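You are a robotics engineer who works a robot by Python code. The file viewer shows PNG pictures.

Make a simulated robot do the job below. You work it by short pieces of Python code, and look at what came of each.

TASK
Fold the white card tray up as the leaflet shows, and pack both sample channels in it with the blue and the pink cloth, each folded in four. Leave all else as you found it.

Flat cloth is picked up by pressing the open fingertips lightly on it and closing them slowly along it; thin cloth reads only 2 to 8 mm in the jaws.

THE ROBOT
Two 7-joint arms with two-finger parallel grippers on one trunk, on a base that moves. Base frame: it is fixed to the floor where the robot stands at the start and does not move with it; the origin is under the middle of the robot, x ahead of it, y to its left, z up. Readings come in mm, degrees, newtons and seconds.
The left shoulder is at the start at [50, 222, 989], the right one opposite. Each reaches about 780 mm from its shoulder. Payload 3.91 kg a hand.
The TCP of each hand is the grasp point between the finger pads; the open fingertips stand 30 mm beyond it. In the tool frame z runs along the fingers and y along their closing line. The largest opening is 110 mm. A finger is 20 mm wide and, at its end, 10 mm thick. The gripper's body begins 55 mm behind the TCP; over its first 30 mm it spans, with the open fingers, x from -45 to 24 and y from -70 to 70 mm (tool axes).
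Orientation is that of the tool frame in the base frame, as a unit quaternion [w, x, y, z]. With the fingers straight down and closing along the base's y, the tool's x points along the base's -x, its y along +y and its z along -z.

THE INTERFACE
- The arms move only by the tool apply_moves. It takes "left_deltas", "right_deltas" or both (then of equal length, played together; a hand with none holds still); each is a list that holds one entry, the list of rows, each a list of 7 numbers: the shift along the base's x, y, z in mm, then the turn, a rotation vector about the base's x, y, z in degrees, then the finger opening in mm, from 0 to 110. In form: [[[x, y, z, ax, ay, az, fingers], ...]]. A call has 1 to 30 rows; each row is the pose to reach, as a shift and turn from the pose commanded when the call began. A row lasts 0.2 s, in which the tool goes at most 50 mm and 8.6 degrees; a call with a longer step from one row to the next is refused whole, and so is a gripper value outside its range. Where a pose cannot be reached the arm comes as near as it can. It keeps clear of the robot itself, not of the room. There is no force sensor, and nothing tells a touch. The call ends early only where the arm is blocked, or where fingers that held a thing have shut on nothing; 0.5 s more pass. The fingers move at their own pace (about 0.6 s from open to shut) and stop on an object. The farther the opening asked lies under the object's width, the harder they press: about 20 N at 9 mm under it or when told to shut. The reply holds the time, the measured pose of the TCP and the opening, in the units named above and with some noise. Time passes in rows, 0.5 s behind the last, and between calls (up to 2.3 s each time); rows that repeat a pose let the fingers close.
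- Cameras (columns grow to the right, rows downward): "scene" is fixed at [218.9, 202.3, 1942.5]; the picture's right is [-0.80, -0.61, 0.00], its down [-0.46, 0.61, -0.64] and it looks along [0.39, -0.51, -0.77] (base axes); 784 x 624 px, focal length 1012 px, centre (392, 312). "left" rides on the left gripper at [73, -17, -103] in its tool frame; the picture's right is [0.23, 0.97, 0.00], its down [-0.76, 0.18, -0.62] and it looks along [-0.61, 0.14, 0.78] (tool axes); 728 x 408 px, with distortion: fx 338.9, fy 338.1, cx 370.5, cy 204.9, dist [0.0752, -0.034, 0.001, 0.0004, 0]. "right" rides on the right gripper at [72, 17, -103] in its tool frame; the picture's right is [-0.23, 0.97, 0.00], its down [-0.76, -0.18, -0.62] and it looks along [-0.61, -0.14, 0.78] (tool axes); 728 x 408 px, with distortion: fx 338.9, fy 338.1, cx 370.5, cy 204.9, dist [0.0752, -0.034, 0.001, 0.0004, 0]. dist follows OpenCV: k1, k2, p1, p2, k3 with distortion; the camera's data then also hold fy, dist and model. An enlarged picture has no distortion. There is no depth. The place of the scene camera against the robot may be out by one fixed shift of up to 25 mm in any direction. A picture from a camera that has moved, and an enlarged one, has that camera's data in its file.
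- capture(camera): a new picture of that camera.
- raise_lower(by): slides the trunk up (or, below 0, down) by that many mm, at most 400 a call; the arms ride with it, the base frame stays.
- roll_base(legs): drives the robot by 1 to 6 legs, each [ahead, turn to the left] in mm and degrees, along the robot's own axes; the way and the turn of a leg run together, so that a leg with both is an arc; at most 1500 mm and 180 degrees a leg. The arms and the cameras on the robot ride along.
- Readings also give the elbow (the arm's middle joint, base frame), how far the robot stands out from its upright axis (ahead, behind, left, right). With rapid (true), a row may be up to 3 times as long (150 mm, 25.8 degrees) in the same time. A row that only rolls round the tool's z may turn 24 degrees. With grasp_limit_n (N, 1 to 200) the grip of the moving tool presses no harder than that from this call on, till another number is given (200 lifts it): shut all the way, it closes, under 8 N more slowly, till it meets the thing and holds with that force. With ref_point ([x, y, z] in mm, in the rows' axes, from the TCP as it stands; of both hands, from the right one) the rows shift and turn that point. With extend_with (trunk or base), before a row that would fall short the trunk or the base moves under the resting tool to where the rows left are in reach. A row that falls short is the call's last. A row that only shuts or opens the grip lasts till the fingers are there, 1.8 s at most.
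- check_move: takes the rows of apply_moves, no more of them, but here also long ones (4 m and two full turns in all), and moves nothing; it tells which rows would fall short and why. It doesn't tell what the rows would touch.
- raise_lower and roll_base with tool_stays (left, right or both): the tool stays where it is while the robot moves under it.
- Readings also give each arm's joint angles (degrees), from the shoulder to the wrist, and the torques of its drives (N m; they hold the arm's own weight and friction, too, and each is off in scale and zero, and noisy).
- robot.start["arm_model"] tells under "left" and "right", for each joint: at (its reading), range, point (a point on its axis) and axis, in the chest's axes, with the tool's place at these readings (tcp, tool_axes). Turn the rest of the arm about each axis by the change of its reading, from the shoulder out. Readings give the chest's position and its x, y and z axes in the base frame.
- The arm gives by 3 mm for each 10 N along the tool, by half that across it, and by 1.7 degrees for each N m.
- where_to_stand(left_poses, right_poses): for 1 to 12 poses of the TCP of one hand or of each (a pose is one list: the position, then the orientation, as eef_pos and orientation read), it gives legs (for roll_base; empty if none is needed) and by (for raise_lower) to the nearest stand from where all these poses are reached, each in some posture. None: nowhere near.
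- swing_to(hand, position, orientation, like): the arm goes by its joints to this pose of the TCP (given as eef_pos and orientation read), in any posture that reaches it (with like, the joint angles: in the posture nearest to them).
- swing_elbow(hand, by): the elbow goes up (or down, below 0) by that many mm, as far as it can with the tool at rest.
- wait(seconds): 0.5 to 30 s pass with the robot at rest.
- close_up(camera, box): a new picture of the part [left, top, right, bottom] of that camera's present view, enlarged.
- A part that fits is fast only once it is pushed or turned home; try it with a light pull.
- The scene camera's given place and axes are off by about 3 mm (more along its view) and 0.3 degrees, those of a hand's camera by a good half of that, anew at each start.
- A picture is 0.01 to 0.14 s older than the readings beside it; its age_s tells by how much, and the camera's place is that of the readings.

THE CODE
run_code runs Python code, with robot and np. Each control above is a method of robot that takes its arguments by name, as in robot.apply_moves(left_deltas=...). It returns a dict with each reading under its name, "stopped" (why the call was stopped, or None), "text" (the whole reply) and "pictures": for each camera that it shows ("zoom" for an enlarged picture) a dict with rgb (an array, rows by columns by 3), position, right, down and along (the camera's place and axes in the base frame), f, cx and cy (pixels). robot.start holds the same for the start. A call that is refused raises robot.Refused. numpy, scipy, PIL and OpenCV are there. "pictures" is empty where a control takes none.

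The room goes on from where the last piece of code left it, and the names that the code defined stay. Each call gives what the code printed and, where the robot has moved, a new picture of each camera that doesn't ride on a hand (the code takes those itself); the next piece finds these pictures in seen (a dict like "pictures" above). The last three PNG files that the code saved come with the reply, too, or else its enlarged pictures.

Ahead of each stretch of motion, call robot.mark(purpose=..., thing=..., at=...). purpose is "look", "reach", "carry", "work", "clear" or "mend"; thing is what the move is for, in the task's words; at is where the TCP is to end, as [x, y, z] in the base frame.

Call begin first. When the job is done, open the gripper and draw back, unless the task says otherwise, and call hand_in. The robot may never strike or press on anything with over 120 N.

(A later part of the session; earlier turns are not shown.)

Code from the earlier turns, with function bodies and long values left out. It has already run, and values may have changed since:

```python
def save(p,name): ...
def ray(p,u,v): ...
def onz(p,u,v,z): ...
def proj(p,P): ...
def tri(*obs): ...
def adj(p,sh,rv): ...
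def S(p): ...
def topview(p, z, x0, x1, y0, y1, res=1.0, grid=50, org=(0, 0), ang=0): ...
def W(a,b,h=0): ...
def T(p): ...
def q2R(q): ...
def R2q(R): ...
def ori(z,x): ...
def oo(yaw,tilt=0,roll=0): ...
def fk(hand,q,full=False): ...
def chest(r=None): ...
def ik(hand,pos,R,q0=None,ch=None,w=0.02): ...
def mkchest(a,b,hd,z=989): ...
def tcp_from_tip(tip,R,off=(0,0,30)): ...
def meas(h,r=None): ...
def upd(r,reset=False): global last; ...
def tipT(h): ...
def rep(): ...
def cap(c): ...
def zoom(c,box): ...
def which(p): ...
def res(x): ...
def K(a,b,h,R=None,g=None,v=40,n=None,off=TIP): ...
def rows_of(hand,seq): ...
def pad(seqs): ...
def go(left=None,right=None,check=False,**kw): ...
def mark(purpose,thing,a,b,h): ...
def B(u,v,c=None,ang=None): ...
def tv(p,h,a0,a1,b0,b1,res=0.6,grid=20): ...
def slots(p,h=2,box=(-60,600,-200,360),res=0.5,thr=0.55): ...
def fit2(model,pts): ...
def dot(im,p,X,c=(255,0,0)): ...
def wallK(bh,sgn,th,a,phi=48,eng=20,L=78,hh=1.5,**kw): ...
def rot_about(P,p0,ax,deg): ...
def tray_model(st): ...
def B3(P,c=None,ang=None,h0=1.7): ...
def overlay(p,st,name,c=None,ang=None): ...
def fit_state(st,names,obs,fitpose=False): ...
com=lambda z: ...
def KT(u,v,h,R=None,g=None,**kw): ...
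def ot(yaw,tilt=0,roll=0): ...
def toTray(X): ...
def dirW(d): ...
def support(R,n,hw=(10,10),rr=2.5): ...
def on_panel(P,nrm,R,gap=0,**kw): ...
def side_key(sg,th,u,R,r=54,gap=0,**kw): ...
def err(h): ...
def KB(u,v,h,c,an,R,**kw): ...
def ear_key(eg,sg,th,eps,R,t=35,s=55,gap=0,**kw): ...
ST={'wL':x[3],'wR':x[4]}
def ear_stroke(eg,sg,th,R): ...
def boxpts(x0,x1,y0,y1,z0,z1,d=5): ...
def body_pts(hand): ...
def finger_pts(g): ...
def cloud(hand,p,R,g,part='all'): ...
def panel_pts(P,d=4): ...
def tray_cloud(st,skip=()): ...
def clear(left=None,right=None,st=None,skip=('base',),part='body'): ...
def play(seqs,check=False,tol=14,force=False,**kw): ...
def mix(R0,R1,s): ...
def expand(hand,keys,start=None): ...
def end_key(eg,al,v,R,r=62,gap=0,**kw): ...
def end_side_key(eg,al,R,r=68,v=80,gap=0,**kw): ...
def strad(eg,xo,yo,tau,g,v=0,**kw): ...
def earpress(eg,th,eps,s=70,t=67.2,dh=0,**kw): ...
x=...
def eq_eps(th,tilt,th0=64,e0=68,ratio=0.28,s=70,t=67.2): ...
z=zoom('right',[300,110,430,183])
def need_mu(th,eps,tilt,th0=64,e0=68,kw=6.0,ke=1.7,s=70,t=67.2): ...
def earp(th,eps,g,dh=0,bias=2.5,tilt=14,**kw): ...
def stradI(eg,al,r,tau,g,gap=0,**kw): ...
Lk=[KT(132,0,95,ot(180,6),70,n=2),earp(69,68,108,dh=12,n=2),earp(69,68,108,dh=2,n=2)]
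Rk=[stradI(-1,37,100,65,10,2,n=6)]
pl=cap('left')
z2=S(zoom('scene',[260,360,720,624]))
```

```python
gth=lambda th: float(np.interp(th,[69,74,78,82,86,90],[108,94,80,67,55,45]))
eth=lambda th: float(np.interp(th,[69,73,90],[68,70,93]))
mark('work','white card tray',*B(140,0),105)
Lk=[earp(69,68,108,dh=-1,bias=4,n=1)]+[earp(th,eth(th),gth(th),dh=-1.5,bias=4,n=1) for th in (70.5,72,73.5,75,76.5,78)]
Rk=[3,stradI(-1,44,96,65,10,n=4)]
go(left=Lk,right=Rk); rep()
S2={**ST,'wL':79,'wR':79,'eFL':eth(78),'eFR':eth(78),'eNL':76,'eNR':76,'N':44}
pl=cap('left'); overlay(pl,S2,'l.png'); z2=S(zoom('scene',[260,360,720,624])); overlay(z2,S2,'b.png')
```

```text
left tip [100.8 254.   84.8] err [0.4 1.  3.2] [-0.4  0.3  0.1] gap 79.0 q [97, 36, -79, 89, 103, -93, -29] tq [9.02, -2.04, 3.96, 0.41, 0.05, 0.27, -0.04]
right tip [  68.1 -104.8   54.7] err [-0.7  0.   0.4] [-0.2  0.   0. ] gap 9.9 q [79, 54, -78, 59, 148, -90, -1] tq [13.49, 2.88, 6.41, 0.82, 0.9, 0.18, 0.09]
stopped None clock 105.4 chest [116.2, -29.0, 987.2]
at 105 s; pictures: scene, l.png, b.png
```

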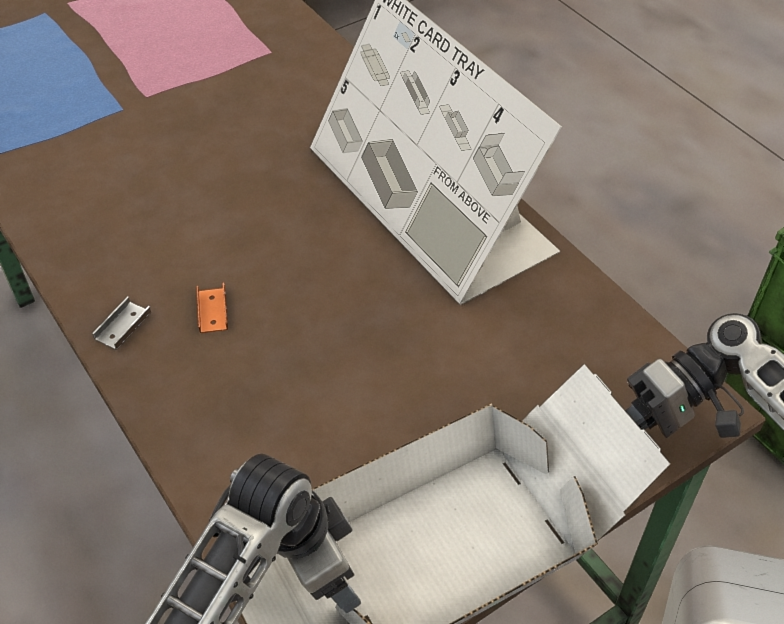

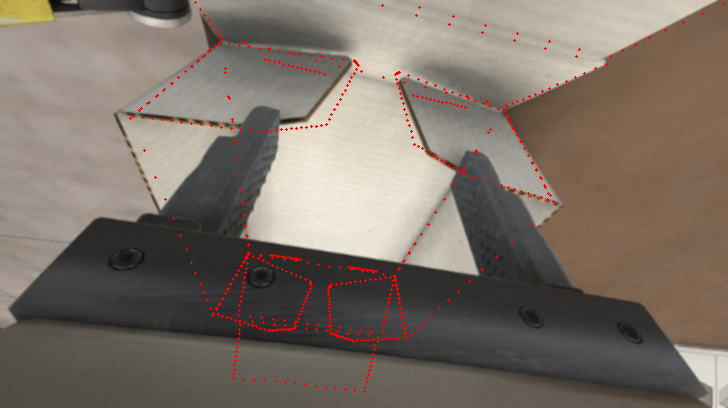

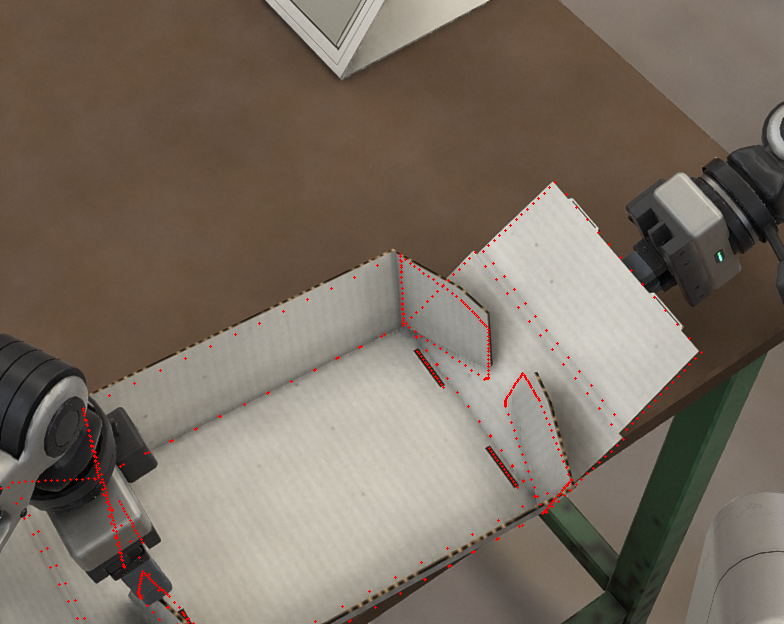

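```python
za=zoom('left',[180,20,420,155]); zb_=zoom('left',[360,60,600,215])
save(za,'a.png'); save(zb_,'b.png')
x=fit_state(ST,['wL','wR','eFL','eFR','F','N','eNR','eNL'],[(z2,'sN-1',1,417,351),(z2,'sN-1',0,441,386),(z2,'sN1',0,488,448),(z2,'sN1',1,517,487),(z2,'fN',2,554,182),(z2,'fN',1,698,351),(z2,'wR',2,394,250),(z2,'wL',2,573,484),(z2,'eNR',3,488,310),(z2,'eNL',3,538,373),
 (pl,'wL',1,117,114),(pl,'wR',1,562,204),(pl,'eFL',2,352,59),(pl,'eFR',2,400,82),(pl,'eFL',3,308,119),(pl,'eFR',3,427,151),(pl,'F',2,606,63)],True)
BC,BA=x[:2],x[2]; ST.update(zip(['wL','wR','eFL','eFR','F','N','eNR','eNL'],x[3:]))
m=tray_model(ST); print(m['eFL'].round(1),m['eFR'].round(1)); print(toTray(W(*tipT('left'))))
```

```text
pose [ 87.4 104.8  85.2] {'wL': np.float64(75.1), 'wR': np.float64(74.4), 'eFL': np.float64(73.4), 'eFR': np.float64(76.3), 'F': np.float64(40.7), 'N': np.float64(44.3), 'eNR': np.float64(70.8), 'eNL': np.float64(70.4)} res [-1. -1.  1.  0. -0. -1. -0. -1. -1. -1.  2. -0.  0. -1.  2.  1.  2.  2.
 -0. -1. -0. -0.  3. -1.  0.  1. -2. -2.  1. -1.  0.  1. -0. -0.]
[[131.5  91.    1.9]
 [154.8  15.5  22. ]
 [155.8  13.3  26.7]
 [155.8  27.2  78.9]
 [148.5  53.9  84.2]
 [131.5 110.   73.5]] [[ 131.5  -91.     1.9]
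 [ 150.8  -14.8   23.3]
 [ 151.6  -12.6   28. ]
 [ 151.6  -27.2   80. ]
 [ 145.6  -54.3   84.9]
 [ 131.5 -111.    73.2]]
[149.79293729  -0.72257791  84.84301152]
at 105 s; pictures: a.png, b.png
```

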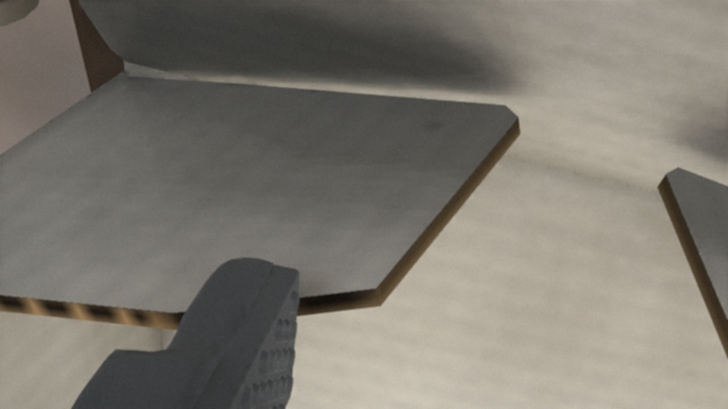

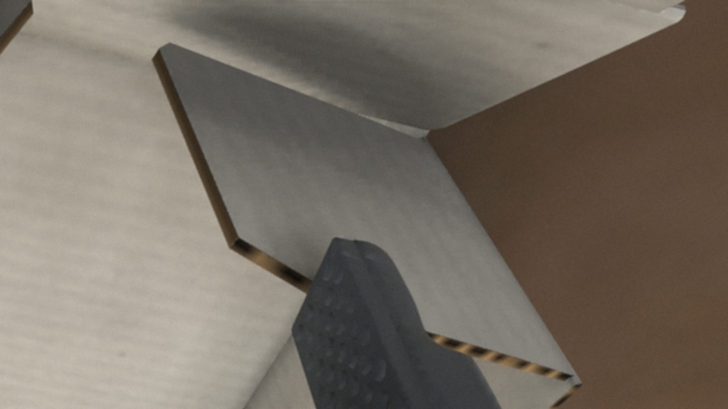

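```python
def earq(th,eps,dh,s=66,t=69.1,bias=1.5,**kw):
    a,e=np.radians(th),np.radians(eps)
    v=90.5+t*np.cos(a)-s*np.sin(e)*np.sin(a); h=1.5+t*np.sin(a)+s*np.sin(e)*np.cos(a)
    return KT(131.5+s*np.cos(e)+bias,0,h+dh,ot(180,14),2*(v-8.2),**kw)
ee=lambda th: float(np.interp(th,[75,90],[75.5,93]))
Lk=[earq(th,ee(th),-3,n=1) for th in (76.5,78,79.5,81,82.5,84)]
for k in Lk: print(toTray(k['p']).round(1),round(k['g']))
Rk=[stradI(-1,52,92,64,10,n=6)]
go(left=Lk,right=Rk); rep()
S2={**ST,'wL':84,'wR':84,'eFL':ee(84),'eFR':ee(84),'eNL':81,'eNR':81,'N':52}
pl=cap('left'); overlay(pl,S2,'l.png'); z2=S(zoom('scene',[260,360,720,624])); overlay(z2,S2,'b.png')
```

```text
[147.6   0.   80.7] 72
[145.6   0.   79.6] 67
[143.6   0.   78.3] 62
[141.6  -0.   77. ] 57
[139.6   0.   75.6] 52
[137.6   0.   74.1] 48
left tip [ 98.7 242.1  78.4] err [-0.2  0.5  4.2] [-0.6  0.2  0.1] gap 46.7 q [96, 34, -79, 90, 102, -92, -27] tq [8.6, -1.61, 3.7, 0.23, 0.02, 0.1, -0.05]
right tip [ 70.2 -93.1  60.6] err [-0.8 -0.7  0.2] [ 0.2 -0.3 -0.3] gap 9.9 q [79, 54, -77, 62, 147, -88, 1] tq [13.02, 1.69, 6.37, 0.46, 0.91, 0.11, 0.0]
stopped None clock 107.0 chest [116.1, -29.1, 987.2]
at 107 s; pictures: scene, l.png, b.png
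```

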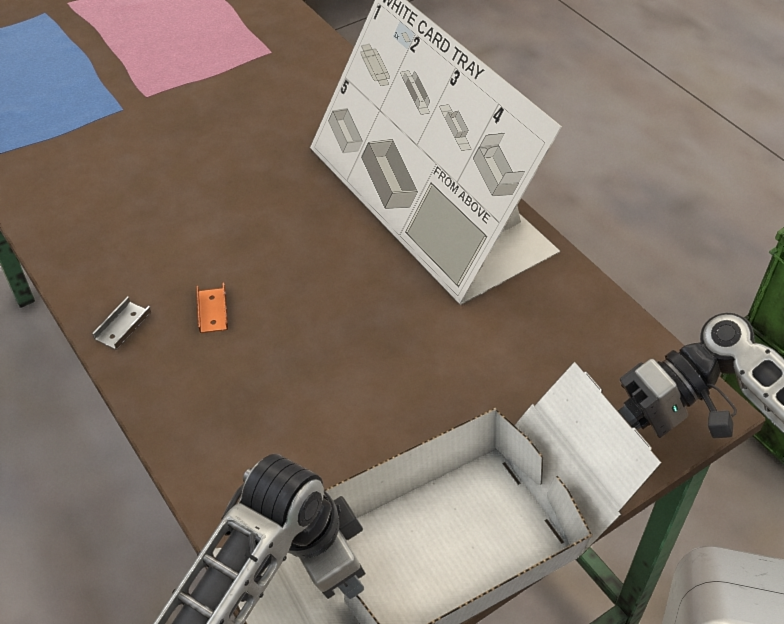

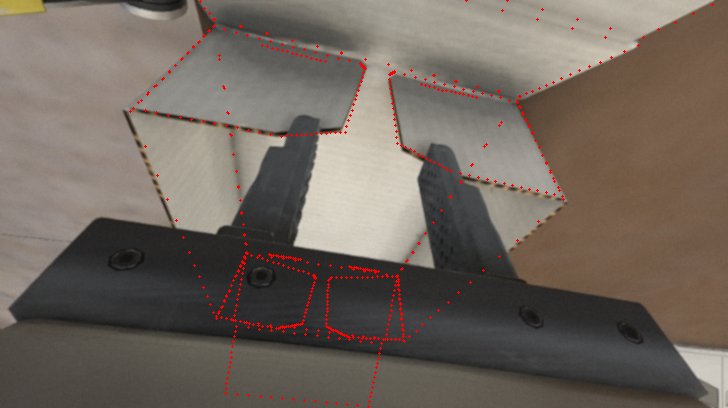

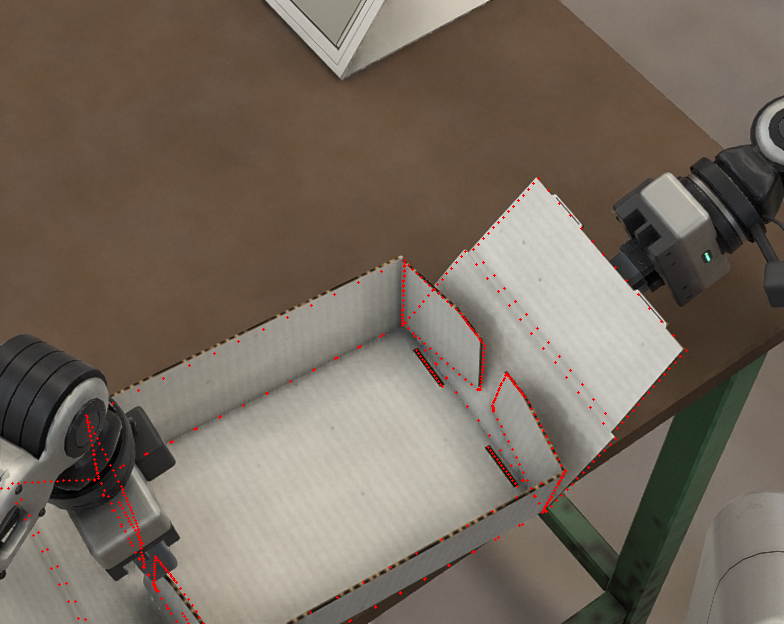

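```python
Lk=[earq(th,ee(th),dh,n=1) for th,dh in ((85.5,-3.5),(87,-3.8),(88.5,-4.2),(90,-4.8))]
Lk[-1]['g']=33
Rk=[stradI(-1,60,92,62,14,n=4)]
go(left=Lk,right=Rk); rep()
S2={**ST,'wL':89,'wR':89,'eFL':93,'eFR':93,'eNL':88,'eNR':88,'N':60}
pl=cap('left'); overlay(pl,S2,'l.png'); z2=S(zoom('scene',[400,340,720,624])); overlay(z2,S2,'b.png')
```

```text
left tip [ 98.2 233.7  72.3] err [-0.   0.1  6.4] [-0.5  0.3  0.2] gap 31.5 q [96, 33, -80, 89, 101, -91, -27] tq [7.25, -1.48, 2.38, 0.92, -0.15, -0.03, 0.02]
right tip [ 70.8 -83.3  66.2] err [-0.9  0.   0.2] [-0.  -0.2  0. ] gap 13.7 q [81, 54, -78, 65, 145, -87, 4] tq [13.4, 2.47, 6.65, 1.12, 0.92, 0.13, 0.08]
stopped None clock 108.2 chest [115.9, -29.1, 987.2]
at 108 s; pictures: scene, l.png, b.png
```

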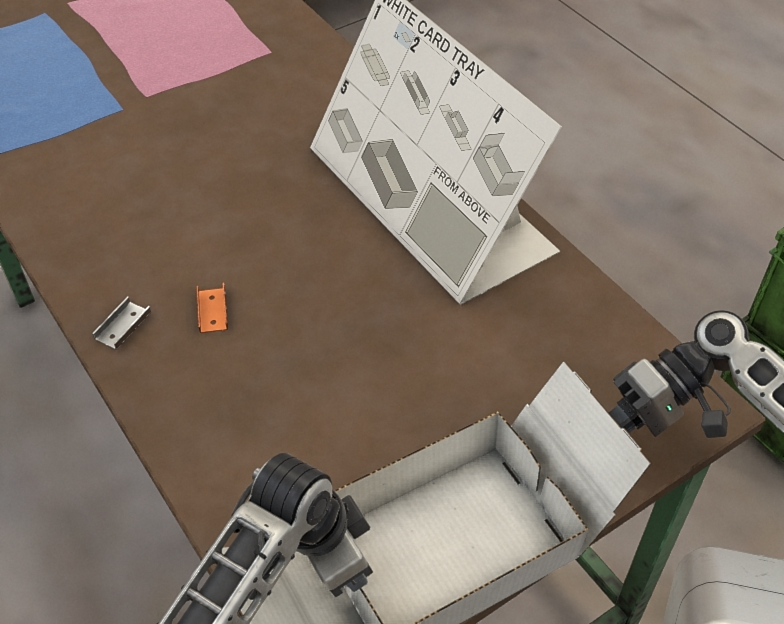

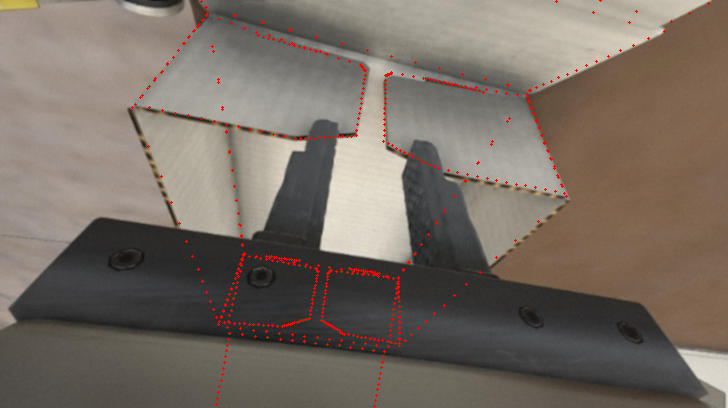

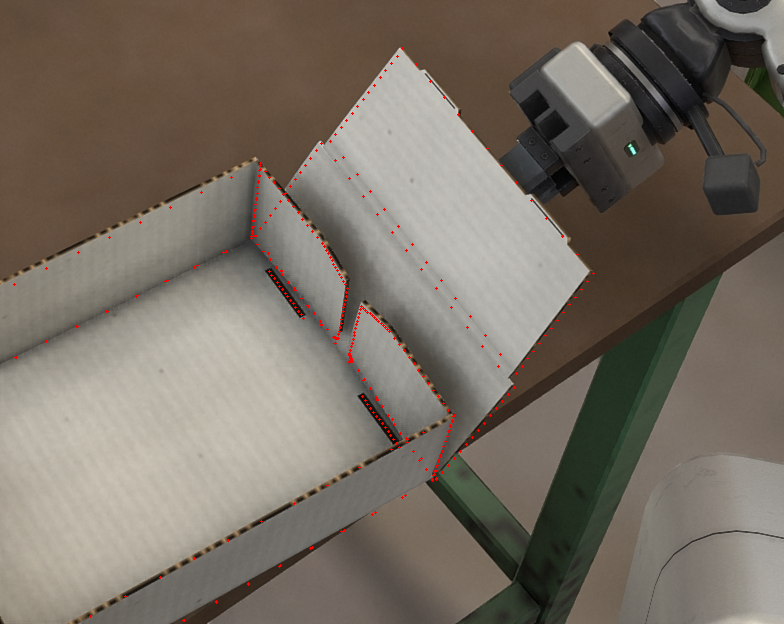

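```python
ST.update(wL=88,wR=88,eFL=93,eFR=93,eNL=90,eNR=90,N=90)
roll1=[(-46,63,58,24),(-27,65,54,32),(-12,66,48,39),(-5,67,41,45)]
roll2=[(-4,67,33,50),(-4,66,25,54),(-4,62,17,57)]
Rk=[strad(-1,*k,n=1) for k in roll1+roll2]
clear(None,Rk,{**ST,'fN':90},part='body')
mark('work','white card tray',*B(-120,0),100)
go(right=Rk[:4]); rep()
z1=S(zoom('scene',[400,340,720,624])); overlay(z1,{**ST,'N':88,'fN':55},'a.png')
assert err('right')<4
go(right=Rk[4:]); rep()
z2=S(zoom('scene',[400,340,720,624])); overlay(z2,{**ST,'N':88,'fN':93},'b.png'); pl=cap('left'); overlay(pl,{**ST,'N':88,'fN':93},'l.png')
```

```text
hand-hand [275, 248, 225, 210, 201, 182, 165]
right body height 60 body-tray [116, 99, 86, 79, 77, 74, 68]
left tip [ 97.8 233.9  69.2] err [-0.4  0.2  3.4] [-0.2  0.4  0.2] gap 33.4 q [96, 33, -80, 89, 102, -91, -27] tq [9.51, -1.47, 4.25, 0.38, -0.12, 0.27, -0.02]
right tip [ 76.9 -18.8  83.6] err [-0.4 -1.4  0.4] [-0.2 -0.1 -0.1] gap 44.5 q [95, 49, -85, 79, 128, -81, 25] tq [13.27, -1.77, 6.94, 0.39, 0.94, 0.51, -0.06]
stopped None clock 109.6 chest [116.1, -29.3, 985.3]
left tip [ 97.5 233.2  65.4] err [-0.5 -0.6 -0.4] [-0.1  0.5  0.1] gap 33.4 q [96, 33, -80, 89, 101, -90, -27] tq [12.46, 0.03, 6.61, -0.06, 0.0, 0.19, -0.07]
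right tip [77.7 -6.4 71.7] err [-0.5 -0.2 -0.1] [-0.2 -0.2 -0.2] gap 56.6 q [104, 40, -92, 83, 112, -87, 39] tq [13.44, 0.46, 6.77, -1.07, 0.18, 0.26, -0.03]
stopped None clock 110.6 chest [116.4, -29.4, 985.3]
at 111 s; pictures: scene, a.png, b.png, l.png
```

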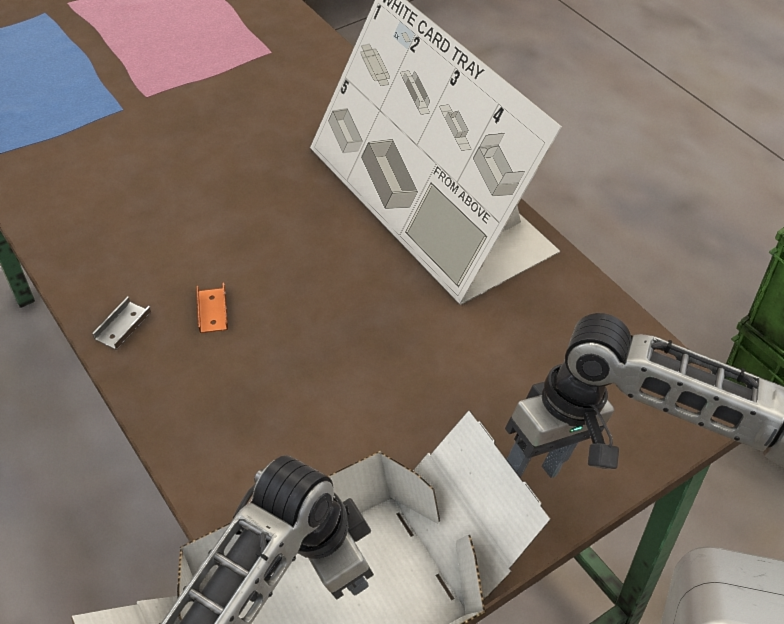

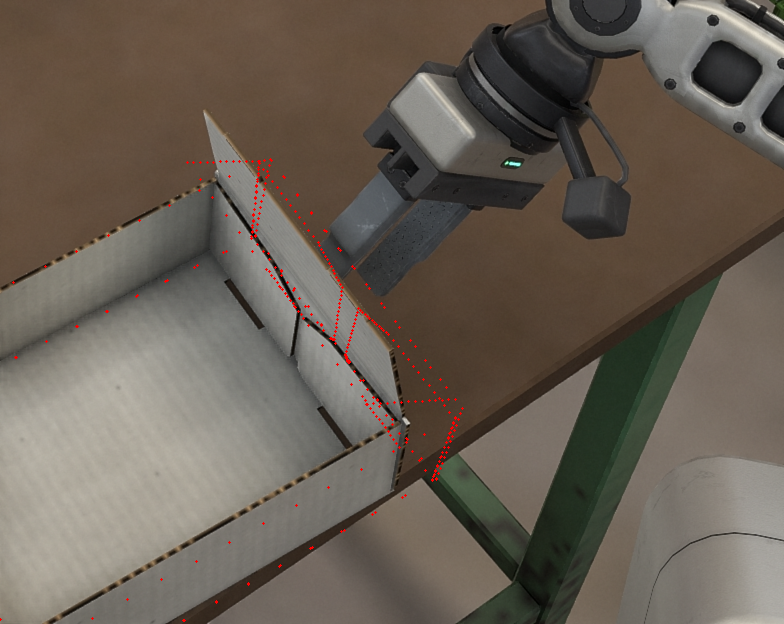

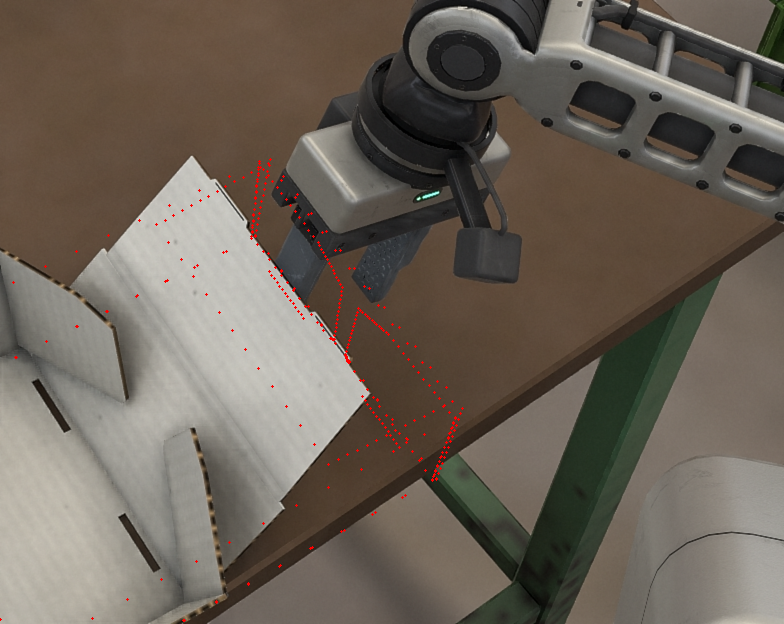

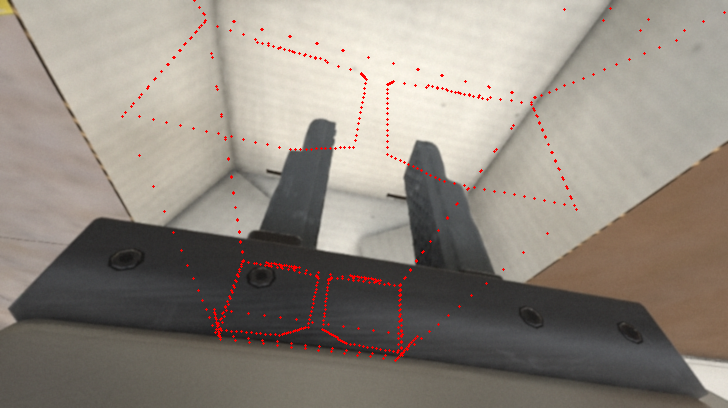

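```python
BC,BA=np.array([100.,220.]),85.
ST.update(wL=68,wR=70,eNL=68,eNR=68,eFL=68,eFR=68,N=42,fN=8,F=38)
P=S(seen['scene'])
x=fit_state(ST,['wL','wR','N','fN','eNR','eNL','F'],[(z2,'sN-1',1,36,381),(z2,'sN-1',0,67,430),(z2,'sN1',0,122,515),(z2,'sN1',1,157,570),(z2,'fN',2,192,157),(z2,'fN',1,369,394),(z2,'N',2,105,250),(z2,'N',1,284,508),(P,'wR',2,381,452),(z2,'wL',2,225,596),(z2,'eNR',3,114,326),(z2,'eNL',3,194,429),(P,'wR',1,181,547),(P,'fF',2,73,614)],True)
BC,BA=x[:2],x[2]; ST.update(zip(['wL','wR','N','fN','eNR','eNL','F'],x[3:]))
z3=S(zoom('scene',[60,380,620,624])); overlay(z3,ST,'b.png'); pr=cap('right'); overlay(pr,ST,'r.png')
print(B(134.5,0),B(134.5,90),B(134.5,-90),toTray(W(*tipT('left'))),toTray(W(*tipT('right'))))
```

```text
pose [106.4 259.9  85. ] {'wL': np.float64(67.9), 'wR': np.float64(70.8), 'N': np.float64(48.4), 'fN': np.float64(5.6), 'eNR': np.float64(71.9), 'eNL': np.float64(68.9), 'F': np.float64(38.3)} res [-0. -0.  0.  1. -1.  1. -1. -0. -0. -2.  0.  1. -0. -1.  0.  2. -1. -1.
  2. -1.  0.  0. -0. -0. -1. -0. -0. -0.]
[118.1393994  393.91079782] [ 28.48231059 401.75977391] [207.79648821 386.06182173] [-27.39365033   6.50283289  65.40685101] [-267.82093882    5.37456277   71.68463597]
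at 111 s; pictures: b.png, r.png
```

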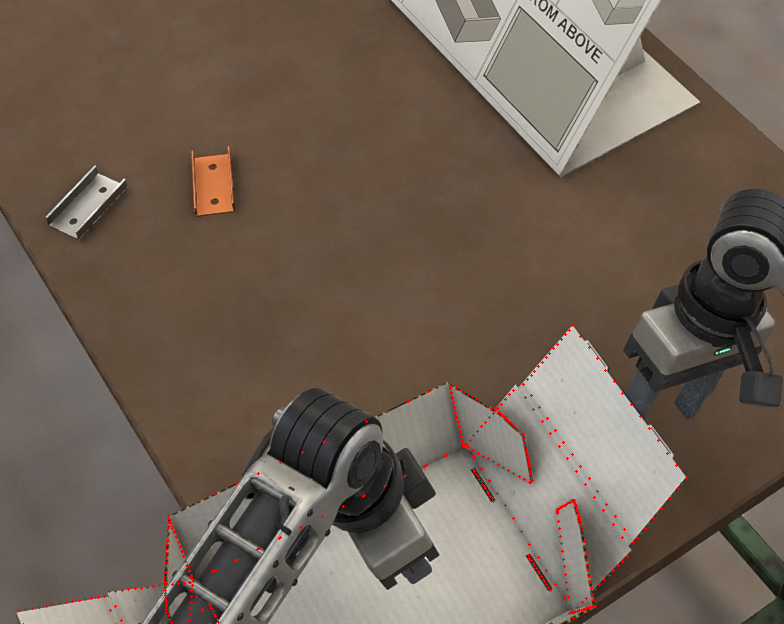

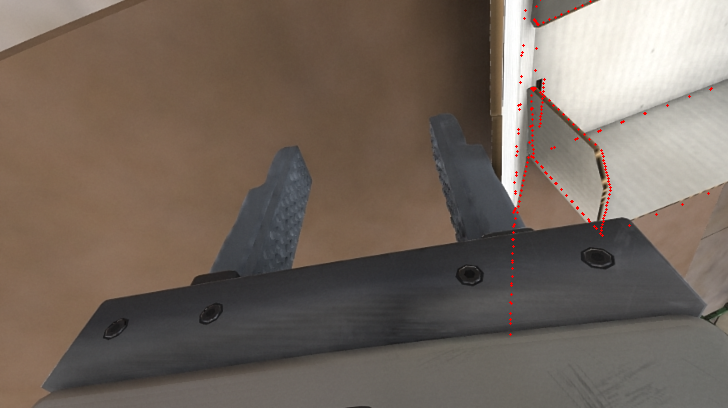

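```python
c0,a0_=BC.copy(),BA; c1,a1=np.array([88.,100.]),86.0
mark('mend','white card tray',*B(-27,0,c1,a1),30)
Lk=[KT(-27,2,35,ot(180,6),70,n=2),KT(-27,0,12,ot(180,0),90,n=2),KT(-27,0,-1.5,n=2)]
for s_ in (0.05,0.16,0.3,0.45,0.6,0.75,0.88,0.97,1):
    an=a0_+(a1-a0_)*s_; Lk.append(KB(-27,0,-1.5,c0+(c1-c0)*s_,an,oo(180+an,0),n=1))
Rk=[KB(-240,0,100,c1,a1,oo(a1,50,90),g=35,n=8),KB(-262,0,92,c1,a1,oo(a1,60,90),g=30,n=3)]
clear(Lk,Rk)
go(left=Lk,right=Rk); rep()
BC,BA=c1,a1
z2=S(zoom('scene',[260,330,720,624])); overlay(z2,ST,'b.png'); print(slots(z2))
```

```text
hand-hand [180, 199, 207, 218, 236, 255, 266, 268, 254, 239, 224, 200, 179, 165, 160]
left body height 83 body-tray []
right body height 73 body-tray []
left tip [86.3 74.8  2.8] err [0.2 1.7 4.3] [-0.   0.2  0.4] gap 89.7 q [93, -6, -88, 56, 92, -93, -22] tq [9.23, -1.66, 3.32, 0.92, 0.22, 0.73, 0.03]
right tip [  69.7 -161.5   92.3] err [-0.2 -0.   0.4] [-0.2 -0.3 -0.2] gap 30.4 q [88, 50, -80, 42, 143, -104, -3] tq [12.97, 0.79, 5.16, 0.35, 0.71, -0.06, -0.02]
stopped None clock 114.4 chest [116.1, -28.7, 987.5]
[]
at 114 s; pictures: scene, b.png
```

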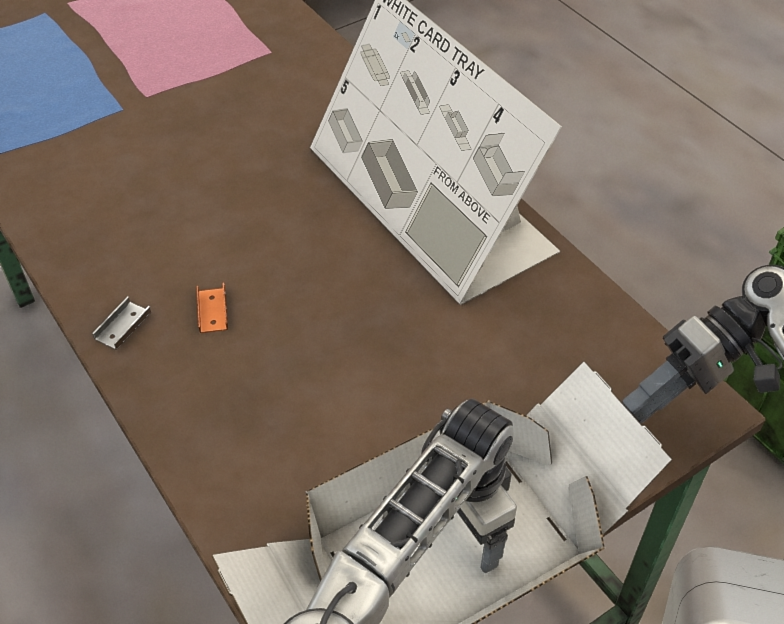

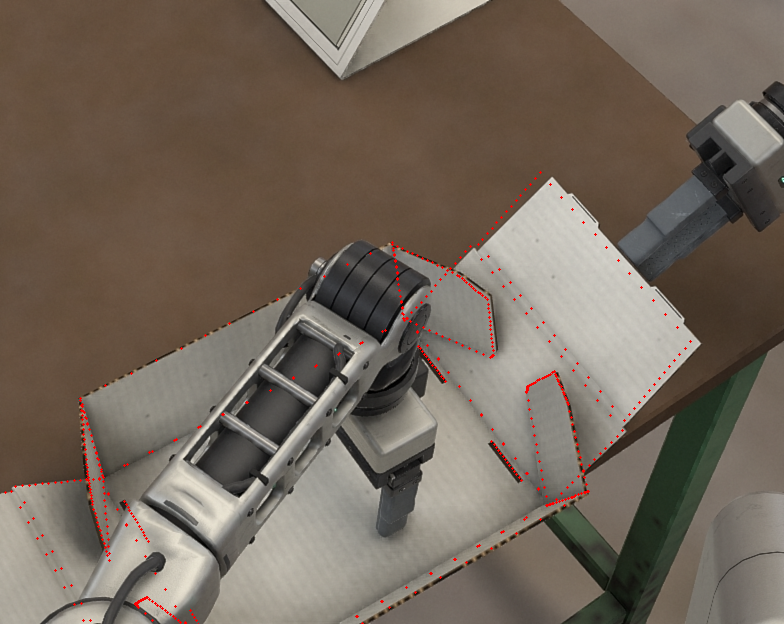

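```python
Lk=[KT(-27,0,40,g=95,n=2),KT(60,0,108,ot(180,6),105,n=3),earp(69,68,108,dh=16,bias=4,n=3),earp(69,68,108,dh=5,bias=4,n=1)]
clear(Lk,None,ST,part='all')
mark('reach','white card tray',*B(165,0),122)
go(left=Lk); rep()
pl=cap('left'); overlay(pl,ST,'l.png'); z2=S(zoom('scene',[400,340,720,624])); save(z2,'b.png')
```

```text
hand-hand [161, 164, 202, 242, 281, 317, 353, 390, 387]
left body height 104 all-tray [38, 44, 50, 55, 63, 52, 24, 16, 6]
left tip [ 98.  258.   92.7] err [-0.8  0.4  0. ] [0.  0.4 0.1] gap 105.6 q [96, 36, -76, 90, 102, -95, -27] tq [12.74, -0.72, 6.16, -0.21, -0.08, 0.13, -0.06]
right tip [  70.  -161.7   91.8] err [ 0.2 -0.2 -0.1] [-0.2 -0.1 -0.2] gap 30.4 q [88, 50, -80, 42, 143, -104, -3] tq [13.67, 1.56, 5.13, 0.43, 0.72, 0.03, 0.02]
stopped None clock 116.7 chest [116.5, -29.2, 986.8]
at 117 s; pictures: scene, l.png, b.png
```

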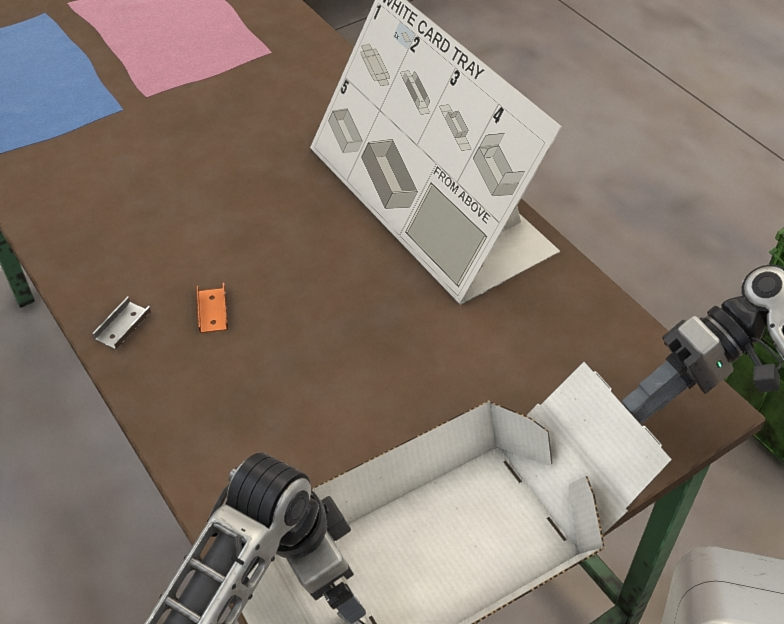

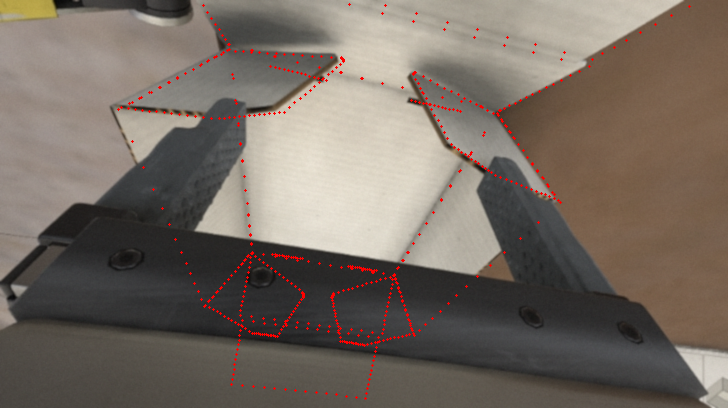

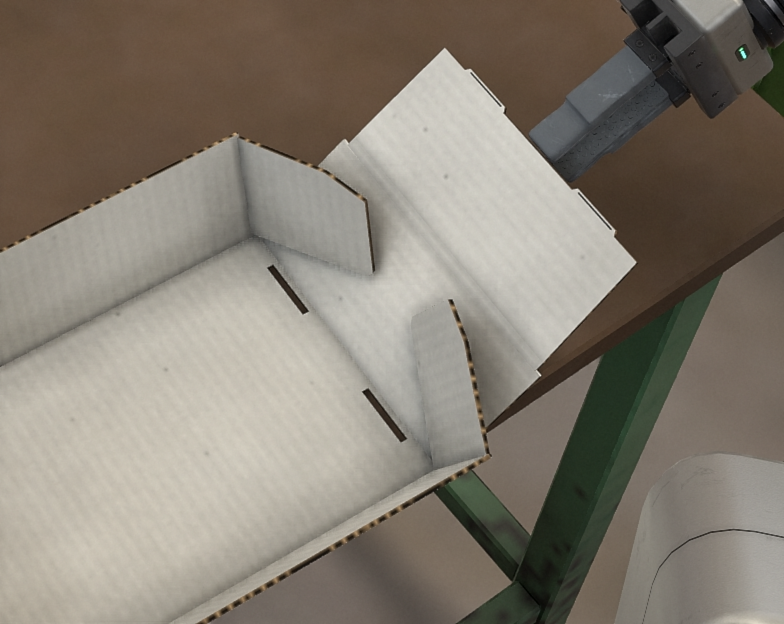

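```python
nm=['wL','wR','eFL','eFR','F','N','fN','eNR','eNL']
x=fit_state(ST,nm,[(z2,'sN-1',1,271,266),(z2,'sN-1',0,304,313),(z2,'sN1',0,366,390),(z2,'sN1',1,402,440),(z2,'fN',2,444,49),(z2,'fN',1,636,263),(z2,'N',2,345,140),(z2,'N',1,541,374),(z2,'wR',2,235,134),(z2,'wL',2,488,456),(z2,'eNR',3,366,200),(z2,'eNL',3,451,300),
 (pl,'wL',1,111,106),(pl,'wR',1,556,200),(pl,'eFL',2,337,57),(pl,'eFR',2,410,77),(pl,'eFL',3,273,108),(pl,'eFR',3,448,146),(pl,'F',2,586,63)],True)
BC,BA=x[:2],x[2]; ST.update(zip(nm,x[3:]))
def flap_key(eg,al,psi,tau,g,rho=60,gap=0,**kw):
    "upper/inner finger touching the flap's outer face at rho from its fold"
    e=lambda gm: np.array([-np.cos(np.radians(gm)),np.sin(np.radians(gm))])
    gm=al+psi; nr=np.array([-np.sin(np.radians(gm)),-np.cos(np.radians(gm))])
    Pp=79*e(al)+6*e(al+psi/2)+rho*e(gm)+(1.4+gap)*nr
    t=np.radians(tau); yv=np.array([np.cos(t),np.sin(t)]); zv=np.array([np.sin(t),-np.cos(t)])
    cands=[np.zeros(2),6*yv-4*zv-4*nr]
    c=min(cands,key=lambda c:c@nr); Pi=Pp-c; Po=Pi-g*yv
    k=strad(eg,Po[0],Po[1],tau,g,**kw); k['Po']=Po; k['Pi']=Pi; return k
RP=[(64,9,58,38),(74,14,57,46),(83,20,55,55),(90,27,53,63),(90,39,50,71),(90,51,44,75),(90,63,36,77),(90,75,28,76),(90,87,20,74),(89,99,13,70),(88,111,7,65),(88,123,2,59),(88,135,0,52),(88,146,0,44),(88,156,0,35),(88,165,0,26)]
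for r_ in RP:
    k=flap_key(-1,*r_); print(r_,k['Po'].round(1),k['Pi'].round(1))
print(toTray(W(*tipT('right'))),toTray(flap_key(-1,ST['N'],ST['fN'],60,30,gap=2)['p']))
```

```text
pose [ 86.9 101.3  86.3] {'wL': np.float64(66.9), 'wR': np.float64(70.3), 'eFL': np.float64(67.5), 'eFR': np.float64(69.4), 'F': np.float64(38.9), 'N': np.float64(41.6), 'fN': np.float64(5.1), 'eNR': np.float64(67.5), 'eNL': np.float64(67.9)} res [-1.  1.  1. -0. -1.  0.  2. -0. -0. -2.  1. -1. -0. -0.  1.  2.  1. -1.
  4.  0. -1. -1.  0.  1. -0.  0.  4. -0.  1.  0. -2. -2.  1. -1. -2. -1.
  2.  0.]
(64, 9, 58, 38) [-79.5  93. ] [-59.3 125.2]
(74, 14, 57, 46) [-55.2  95.9] [-30.1 134.4]
(83, 20, 55, 55) [-32.8  91.8] [ -1.2 136.9]
(90, 27, 53, 63) [-14.5  83.2] [ 23.4 133.5]
(90, 39, 50, 71) [-10.9  73.1] [ 34.8 127.5]
(90, 51, 44, 75) [-5.6 71.2] [ 48.3 123.3]
(90, 63, 36, 77) [-6.3 67.3] [ 56.  112.6]
(90, 75, 28, 76) [-5.9 65. ] [ 61.2 100.6]
(90, 87, 20, 74) [-5.6 62.6] [64.  87.9]
(89, 99, 13, 70) [-5.5 60.3] [62.7 76. ]
(88, 111, 7, 65) [-5.3 56.4] [59.3 64.3]
(88, 123, 2, 59) [-4.4 50.2] [54.6 52.3]
(88, 135, 0, 52) [-4.5 41.5] [47.5 41.5]
(88, 146, 0, 44) [-4.7 33.2] [39.3 33.2]
(88, 156, 0, 35) [-4.4 27.1] [30.6 27.1]
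(88, 165, 0, 26) [-4. 23.] [22. 23.]
[-263.5300476    -0.33410592   91.80635769] [-251.4423518     0.           76.54605906]
at 117 s; pictures: none, as the robot has not moved
```

```python
mark('work','white card tray',*B(137,0),95)
Lk=[earp(68.5,68,109,dh=-0.5,bias=4,n=2)]+[earp(th,eth(th),gth(th),dh=-1.5,bias=4,n=1) for th in (70.5,72,73.5,75,76.5,78)]+[earq(th,ee(th),-3,n=1) for th in (76.5,78,79.5,81)]
Rk=[flap_key(-1,ST['N'],ST['fN'],60,30,gap=0,n=5),flap_key(-1,51,7,60,32,n=7)]
go(left=Lk,right=Rk); rep()
S2={**ST,'wL':79,'wR':79,'eFL':ee(81),'eFR':ee(81),'eNL':76,'eNR':76,'N':51}
pl=cap('left'); overlay(pl,S2,'l.png'); z2=S(zoom('scene',[400,340,720,624])); overlay(z2,S2,'b.png')
```

```text
left tip [ 95.8 243.1  80.7] err [-0.4  0.5  3.7] [-0.1  0.   0.3] gap 55.9 q [95, 34, -77, 90, 100, -93, -25] tq [8.79, -1.44, 3.81, 0.28, -0.04, 0.21, -0.04]
right tip [  72.  -129.9   94.6] err [ 0.3 -0.1 -0.1] [ 0.  -0.1  0.2] gap 30.4 q [87, 51, -79, 51, 143, -98, 2] tq [12.87, 1.73, 5.97, 0.85, 0.87, 0.1, 0.04]
stopped None clock 119.4 chest [116.1, -29.1, 986.8]
at 119 s; pictures: scene, l.png, b.png
```

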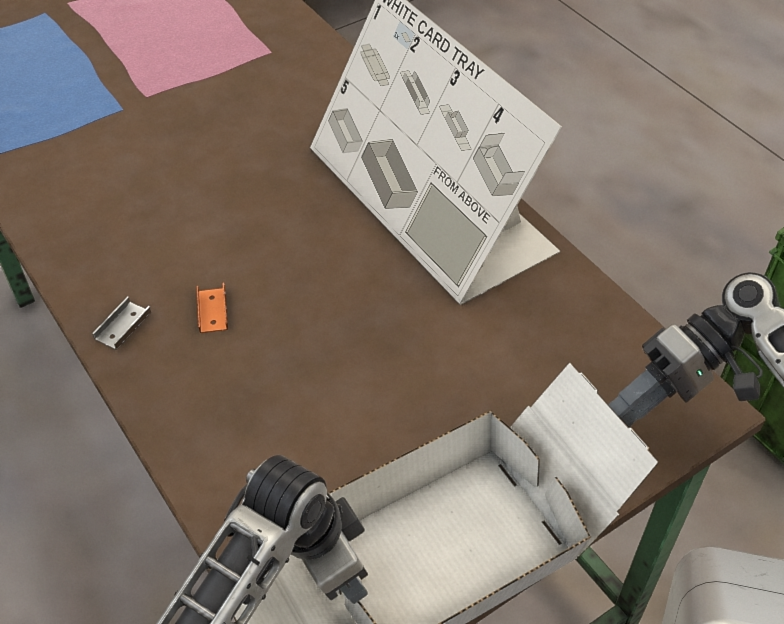

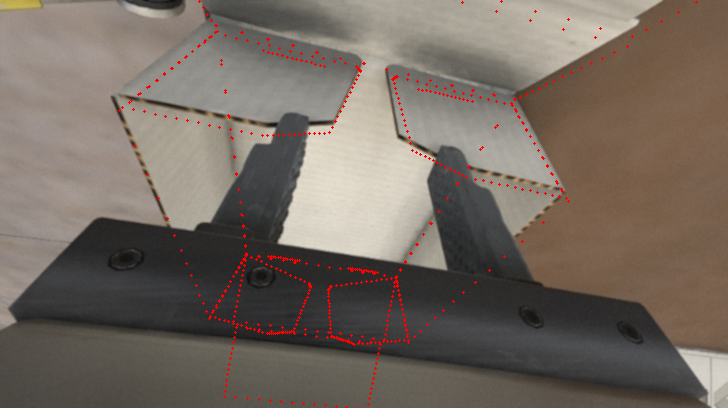

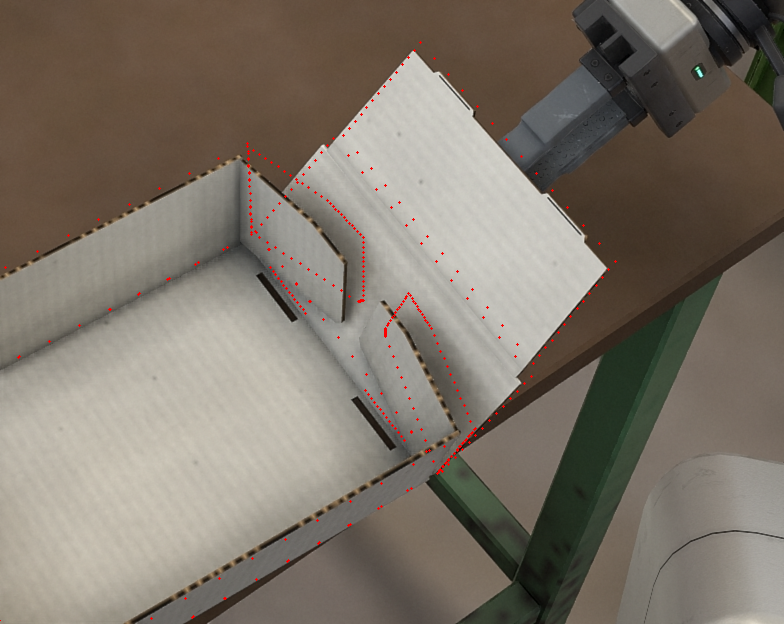

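```python
x=fit_state(S2,nm,[(z2,'sN-1',1,260,274),(z2,'sN-1',0,294,321),(z2,'sN1',0,355,398),(z2,'sN1',1,392,448),(z2,'fN',2,413,52),(z2,'fN',1,607,269),(z2,'N',2,324,146),(z2,'N',1,521,383),(z2,'wR',2,240,156),(z2,'wL',2,458,433),(z2,'eNR',3,344,261),(z2,'eNL',3,383,302),
 (pl,'wL',1,114,96),(pl,'wR',1,565,190),(pl,'eFL',2,362,62),(pl,'eFR',2,387,69),(pl,'eFL',3,334,122),(pl,'eFR',3,399,137),(pl,'F',2,638,20)],True)
BC,BA=x[:2],x[2]; ST.update(zip(nm,x[3:]))
tl=toTray(W(*tipT('left'))); print(tl)
m=tray_model(ST); print(m['eFL'][3:5].round(1),m['eFR'][3:5].round(1))
```

```text
pose [ 85.6 109.7  86.5] {'wL': np.float64(81.6), 'wR': np.float64(82.2), 'eFL': np.float64(85.9), 'eFR': np.float64(86.6), 'F': np.float64(38.5), 'N': np.float64(50.1), 'fN': np.float64(4.3), 'eNR': np.float64(81.7), 'eNL': np.float64(80.0)} res [-1.  1.  1. -0.  0.  1.  2.  0. -1. -2.  1. -1. -0. -1.  1.  1.  0. -0.
  2. -2.  1.  2.  0.  0.  0. -0.  3. -1. -2. -1. -1. -0.  0.  1. -0.  0.
  2.  0.]
[133.72363524  -1.95317207  80.71039617]
[[137.6  15.4  71.7]
 [135.8  42.3  79.9]] [[136.5 -14.5  70.9]
 [135.  -41.4  79.4]]
at 119 s; pictures: none, as the robot has not moved
```

```python
Lk=[earq(th,np.interp(th,[82,90],[88.5,94]),dh,n=1) for th,dh in ((83,-3.3),(85,-3.7),(87,-4.2),(88.5,-5),(90,-6.5),(90,-9))]
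Lk[-2]['g']=33; Lk[-1]['g']=33; Lk[-1]['R']=ot(180,11)
Rk=[flap_key(-1,56,7,59,35,n=6)]
go(left=Lk,right=Rk); rep()
S2={**ST,'wL':90,'wR':90,'eFL':94,'eFR':94,'eNL':89,'eNR':89,'N':57,'fN':6}
pl=cap('left'); overlay(pl,S2,'l.png'); z2=S(zoom('scene',[400,340,720,624])); overlay(z2,S2,'b.png')
```

```text
left tip [ 94.2 238.   71.1] err [0.5 0.4 9.5] [-0.5 -0.3  0.2] gap 33.1 q [95, 32, -78, 90, 99, -94, -24] tq [5.31, -2.05, 0.08, 1.69, 0.31, -0.36, 0.03]
right tip [  72.2 -112.7  101.3] err [-0.  -0.3  0.4] [-0.2 -0.2 -0.2] gap 33.4 q [87, 52, -78, 57, 142, -95, 5] tq [13.47, 1.29, 5.67, 0.8, 0.69, 0.11, 0.07]
stopped None clock 121.1 chest [115.8, -29.0, 986.9]
at 121 s; pictures: scene, l.png, b.png
```

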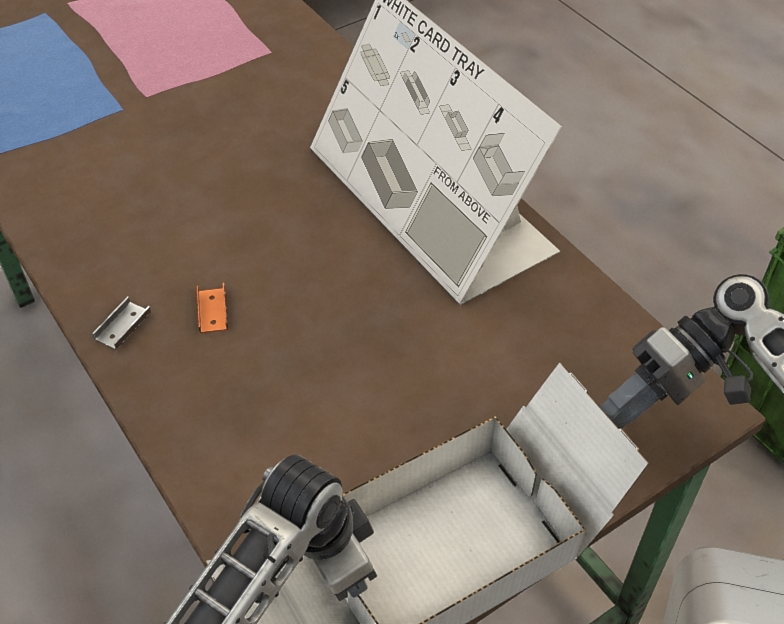

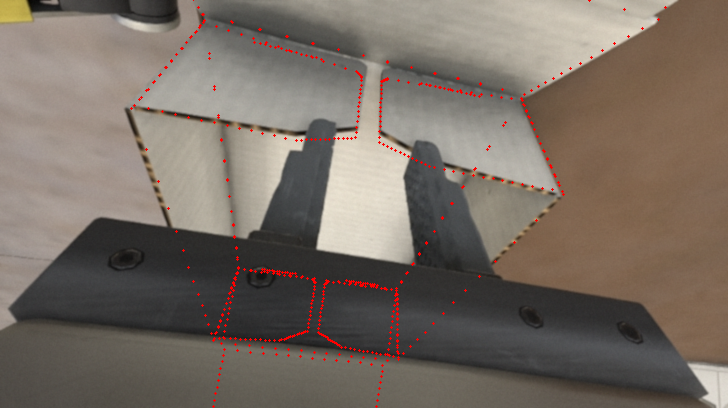

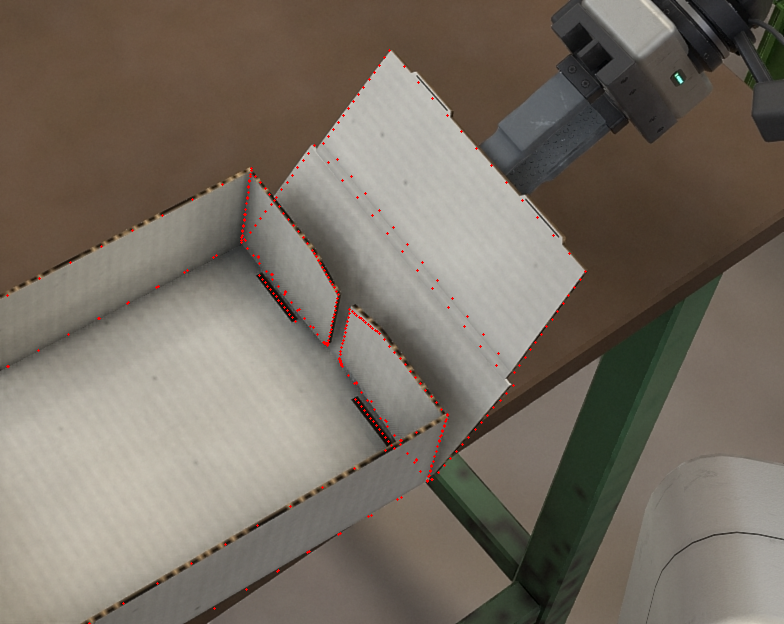

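```python
ST.update(S2); ST.update(eNL=90,eNR=90)
mark('work','white card tray',*B(-140,0),125)
go(right=[flap_key(-1,*r_,n=1) for r_ in RP[:5]]); rep()
z2=S(zoom('scene',[400,340,720,624])); overlay(z2,{**ST,'N':90,'fN':39},'b.png'); pl=cap('left'); overlay(pl,ST,'l.png')
```

```text
left tip [ 94.  237.1  71.1] err [ 0.3 -0.5  9.5] [-0.4 -0.4  0.2] gap 33.1 q [96, 32, -79, 90, 99, -94, -24] tq [4.84, -0.85, 0.47, 1.31, 0.2, -0.51, -0.05]
right tip [ 78.4 -13.7 102.6] err [ 0.1 -1.2  0.7] [ 0.3 -0.2 -0.2] gap 71.4 q [93, 49, -83, 76, 136, -81, 20] tq [12.58, -0.59, 5.94, 0.68, 0.37, -0.3, -0.12]
stopped None clock 122.4 chest [115.7, -29.2, 983.2]
at 123 s; pictures: scene, b.png, l.png
```

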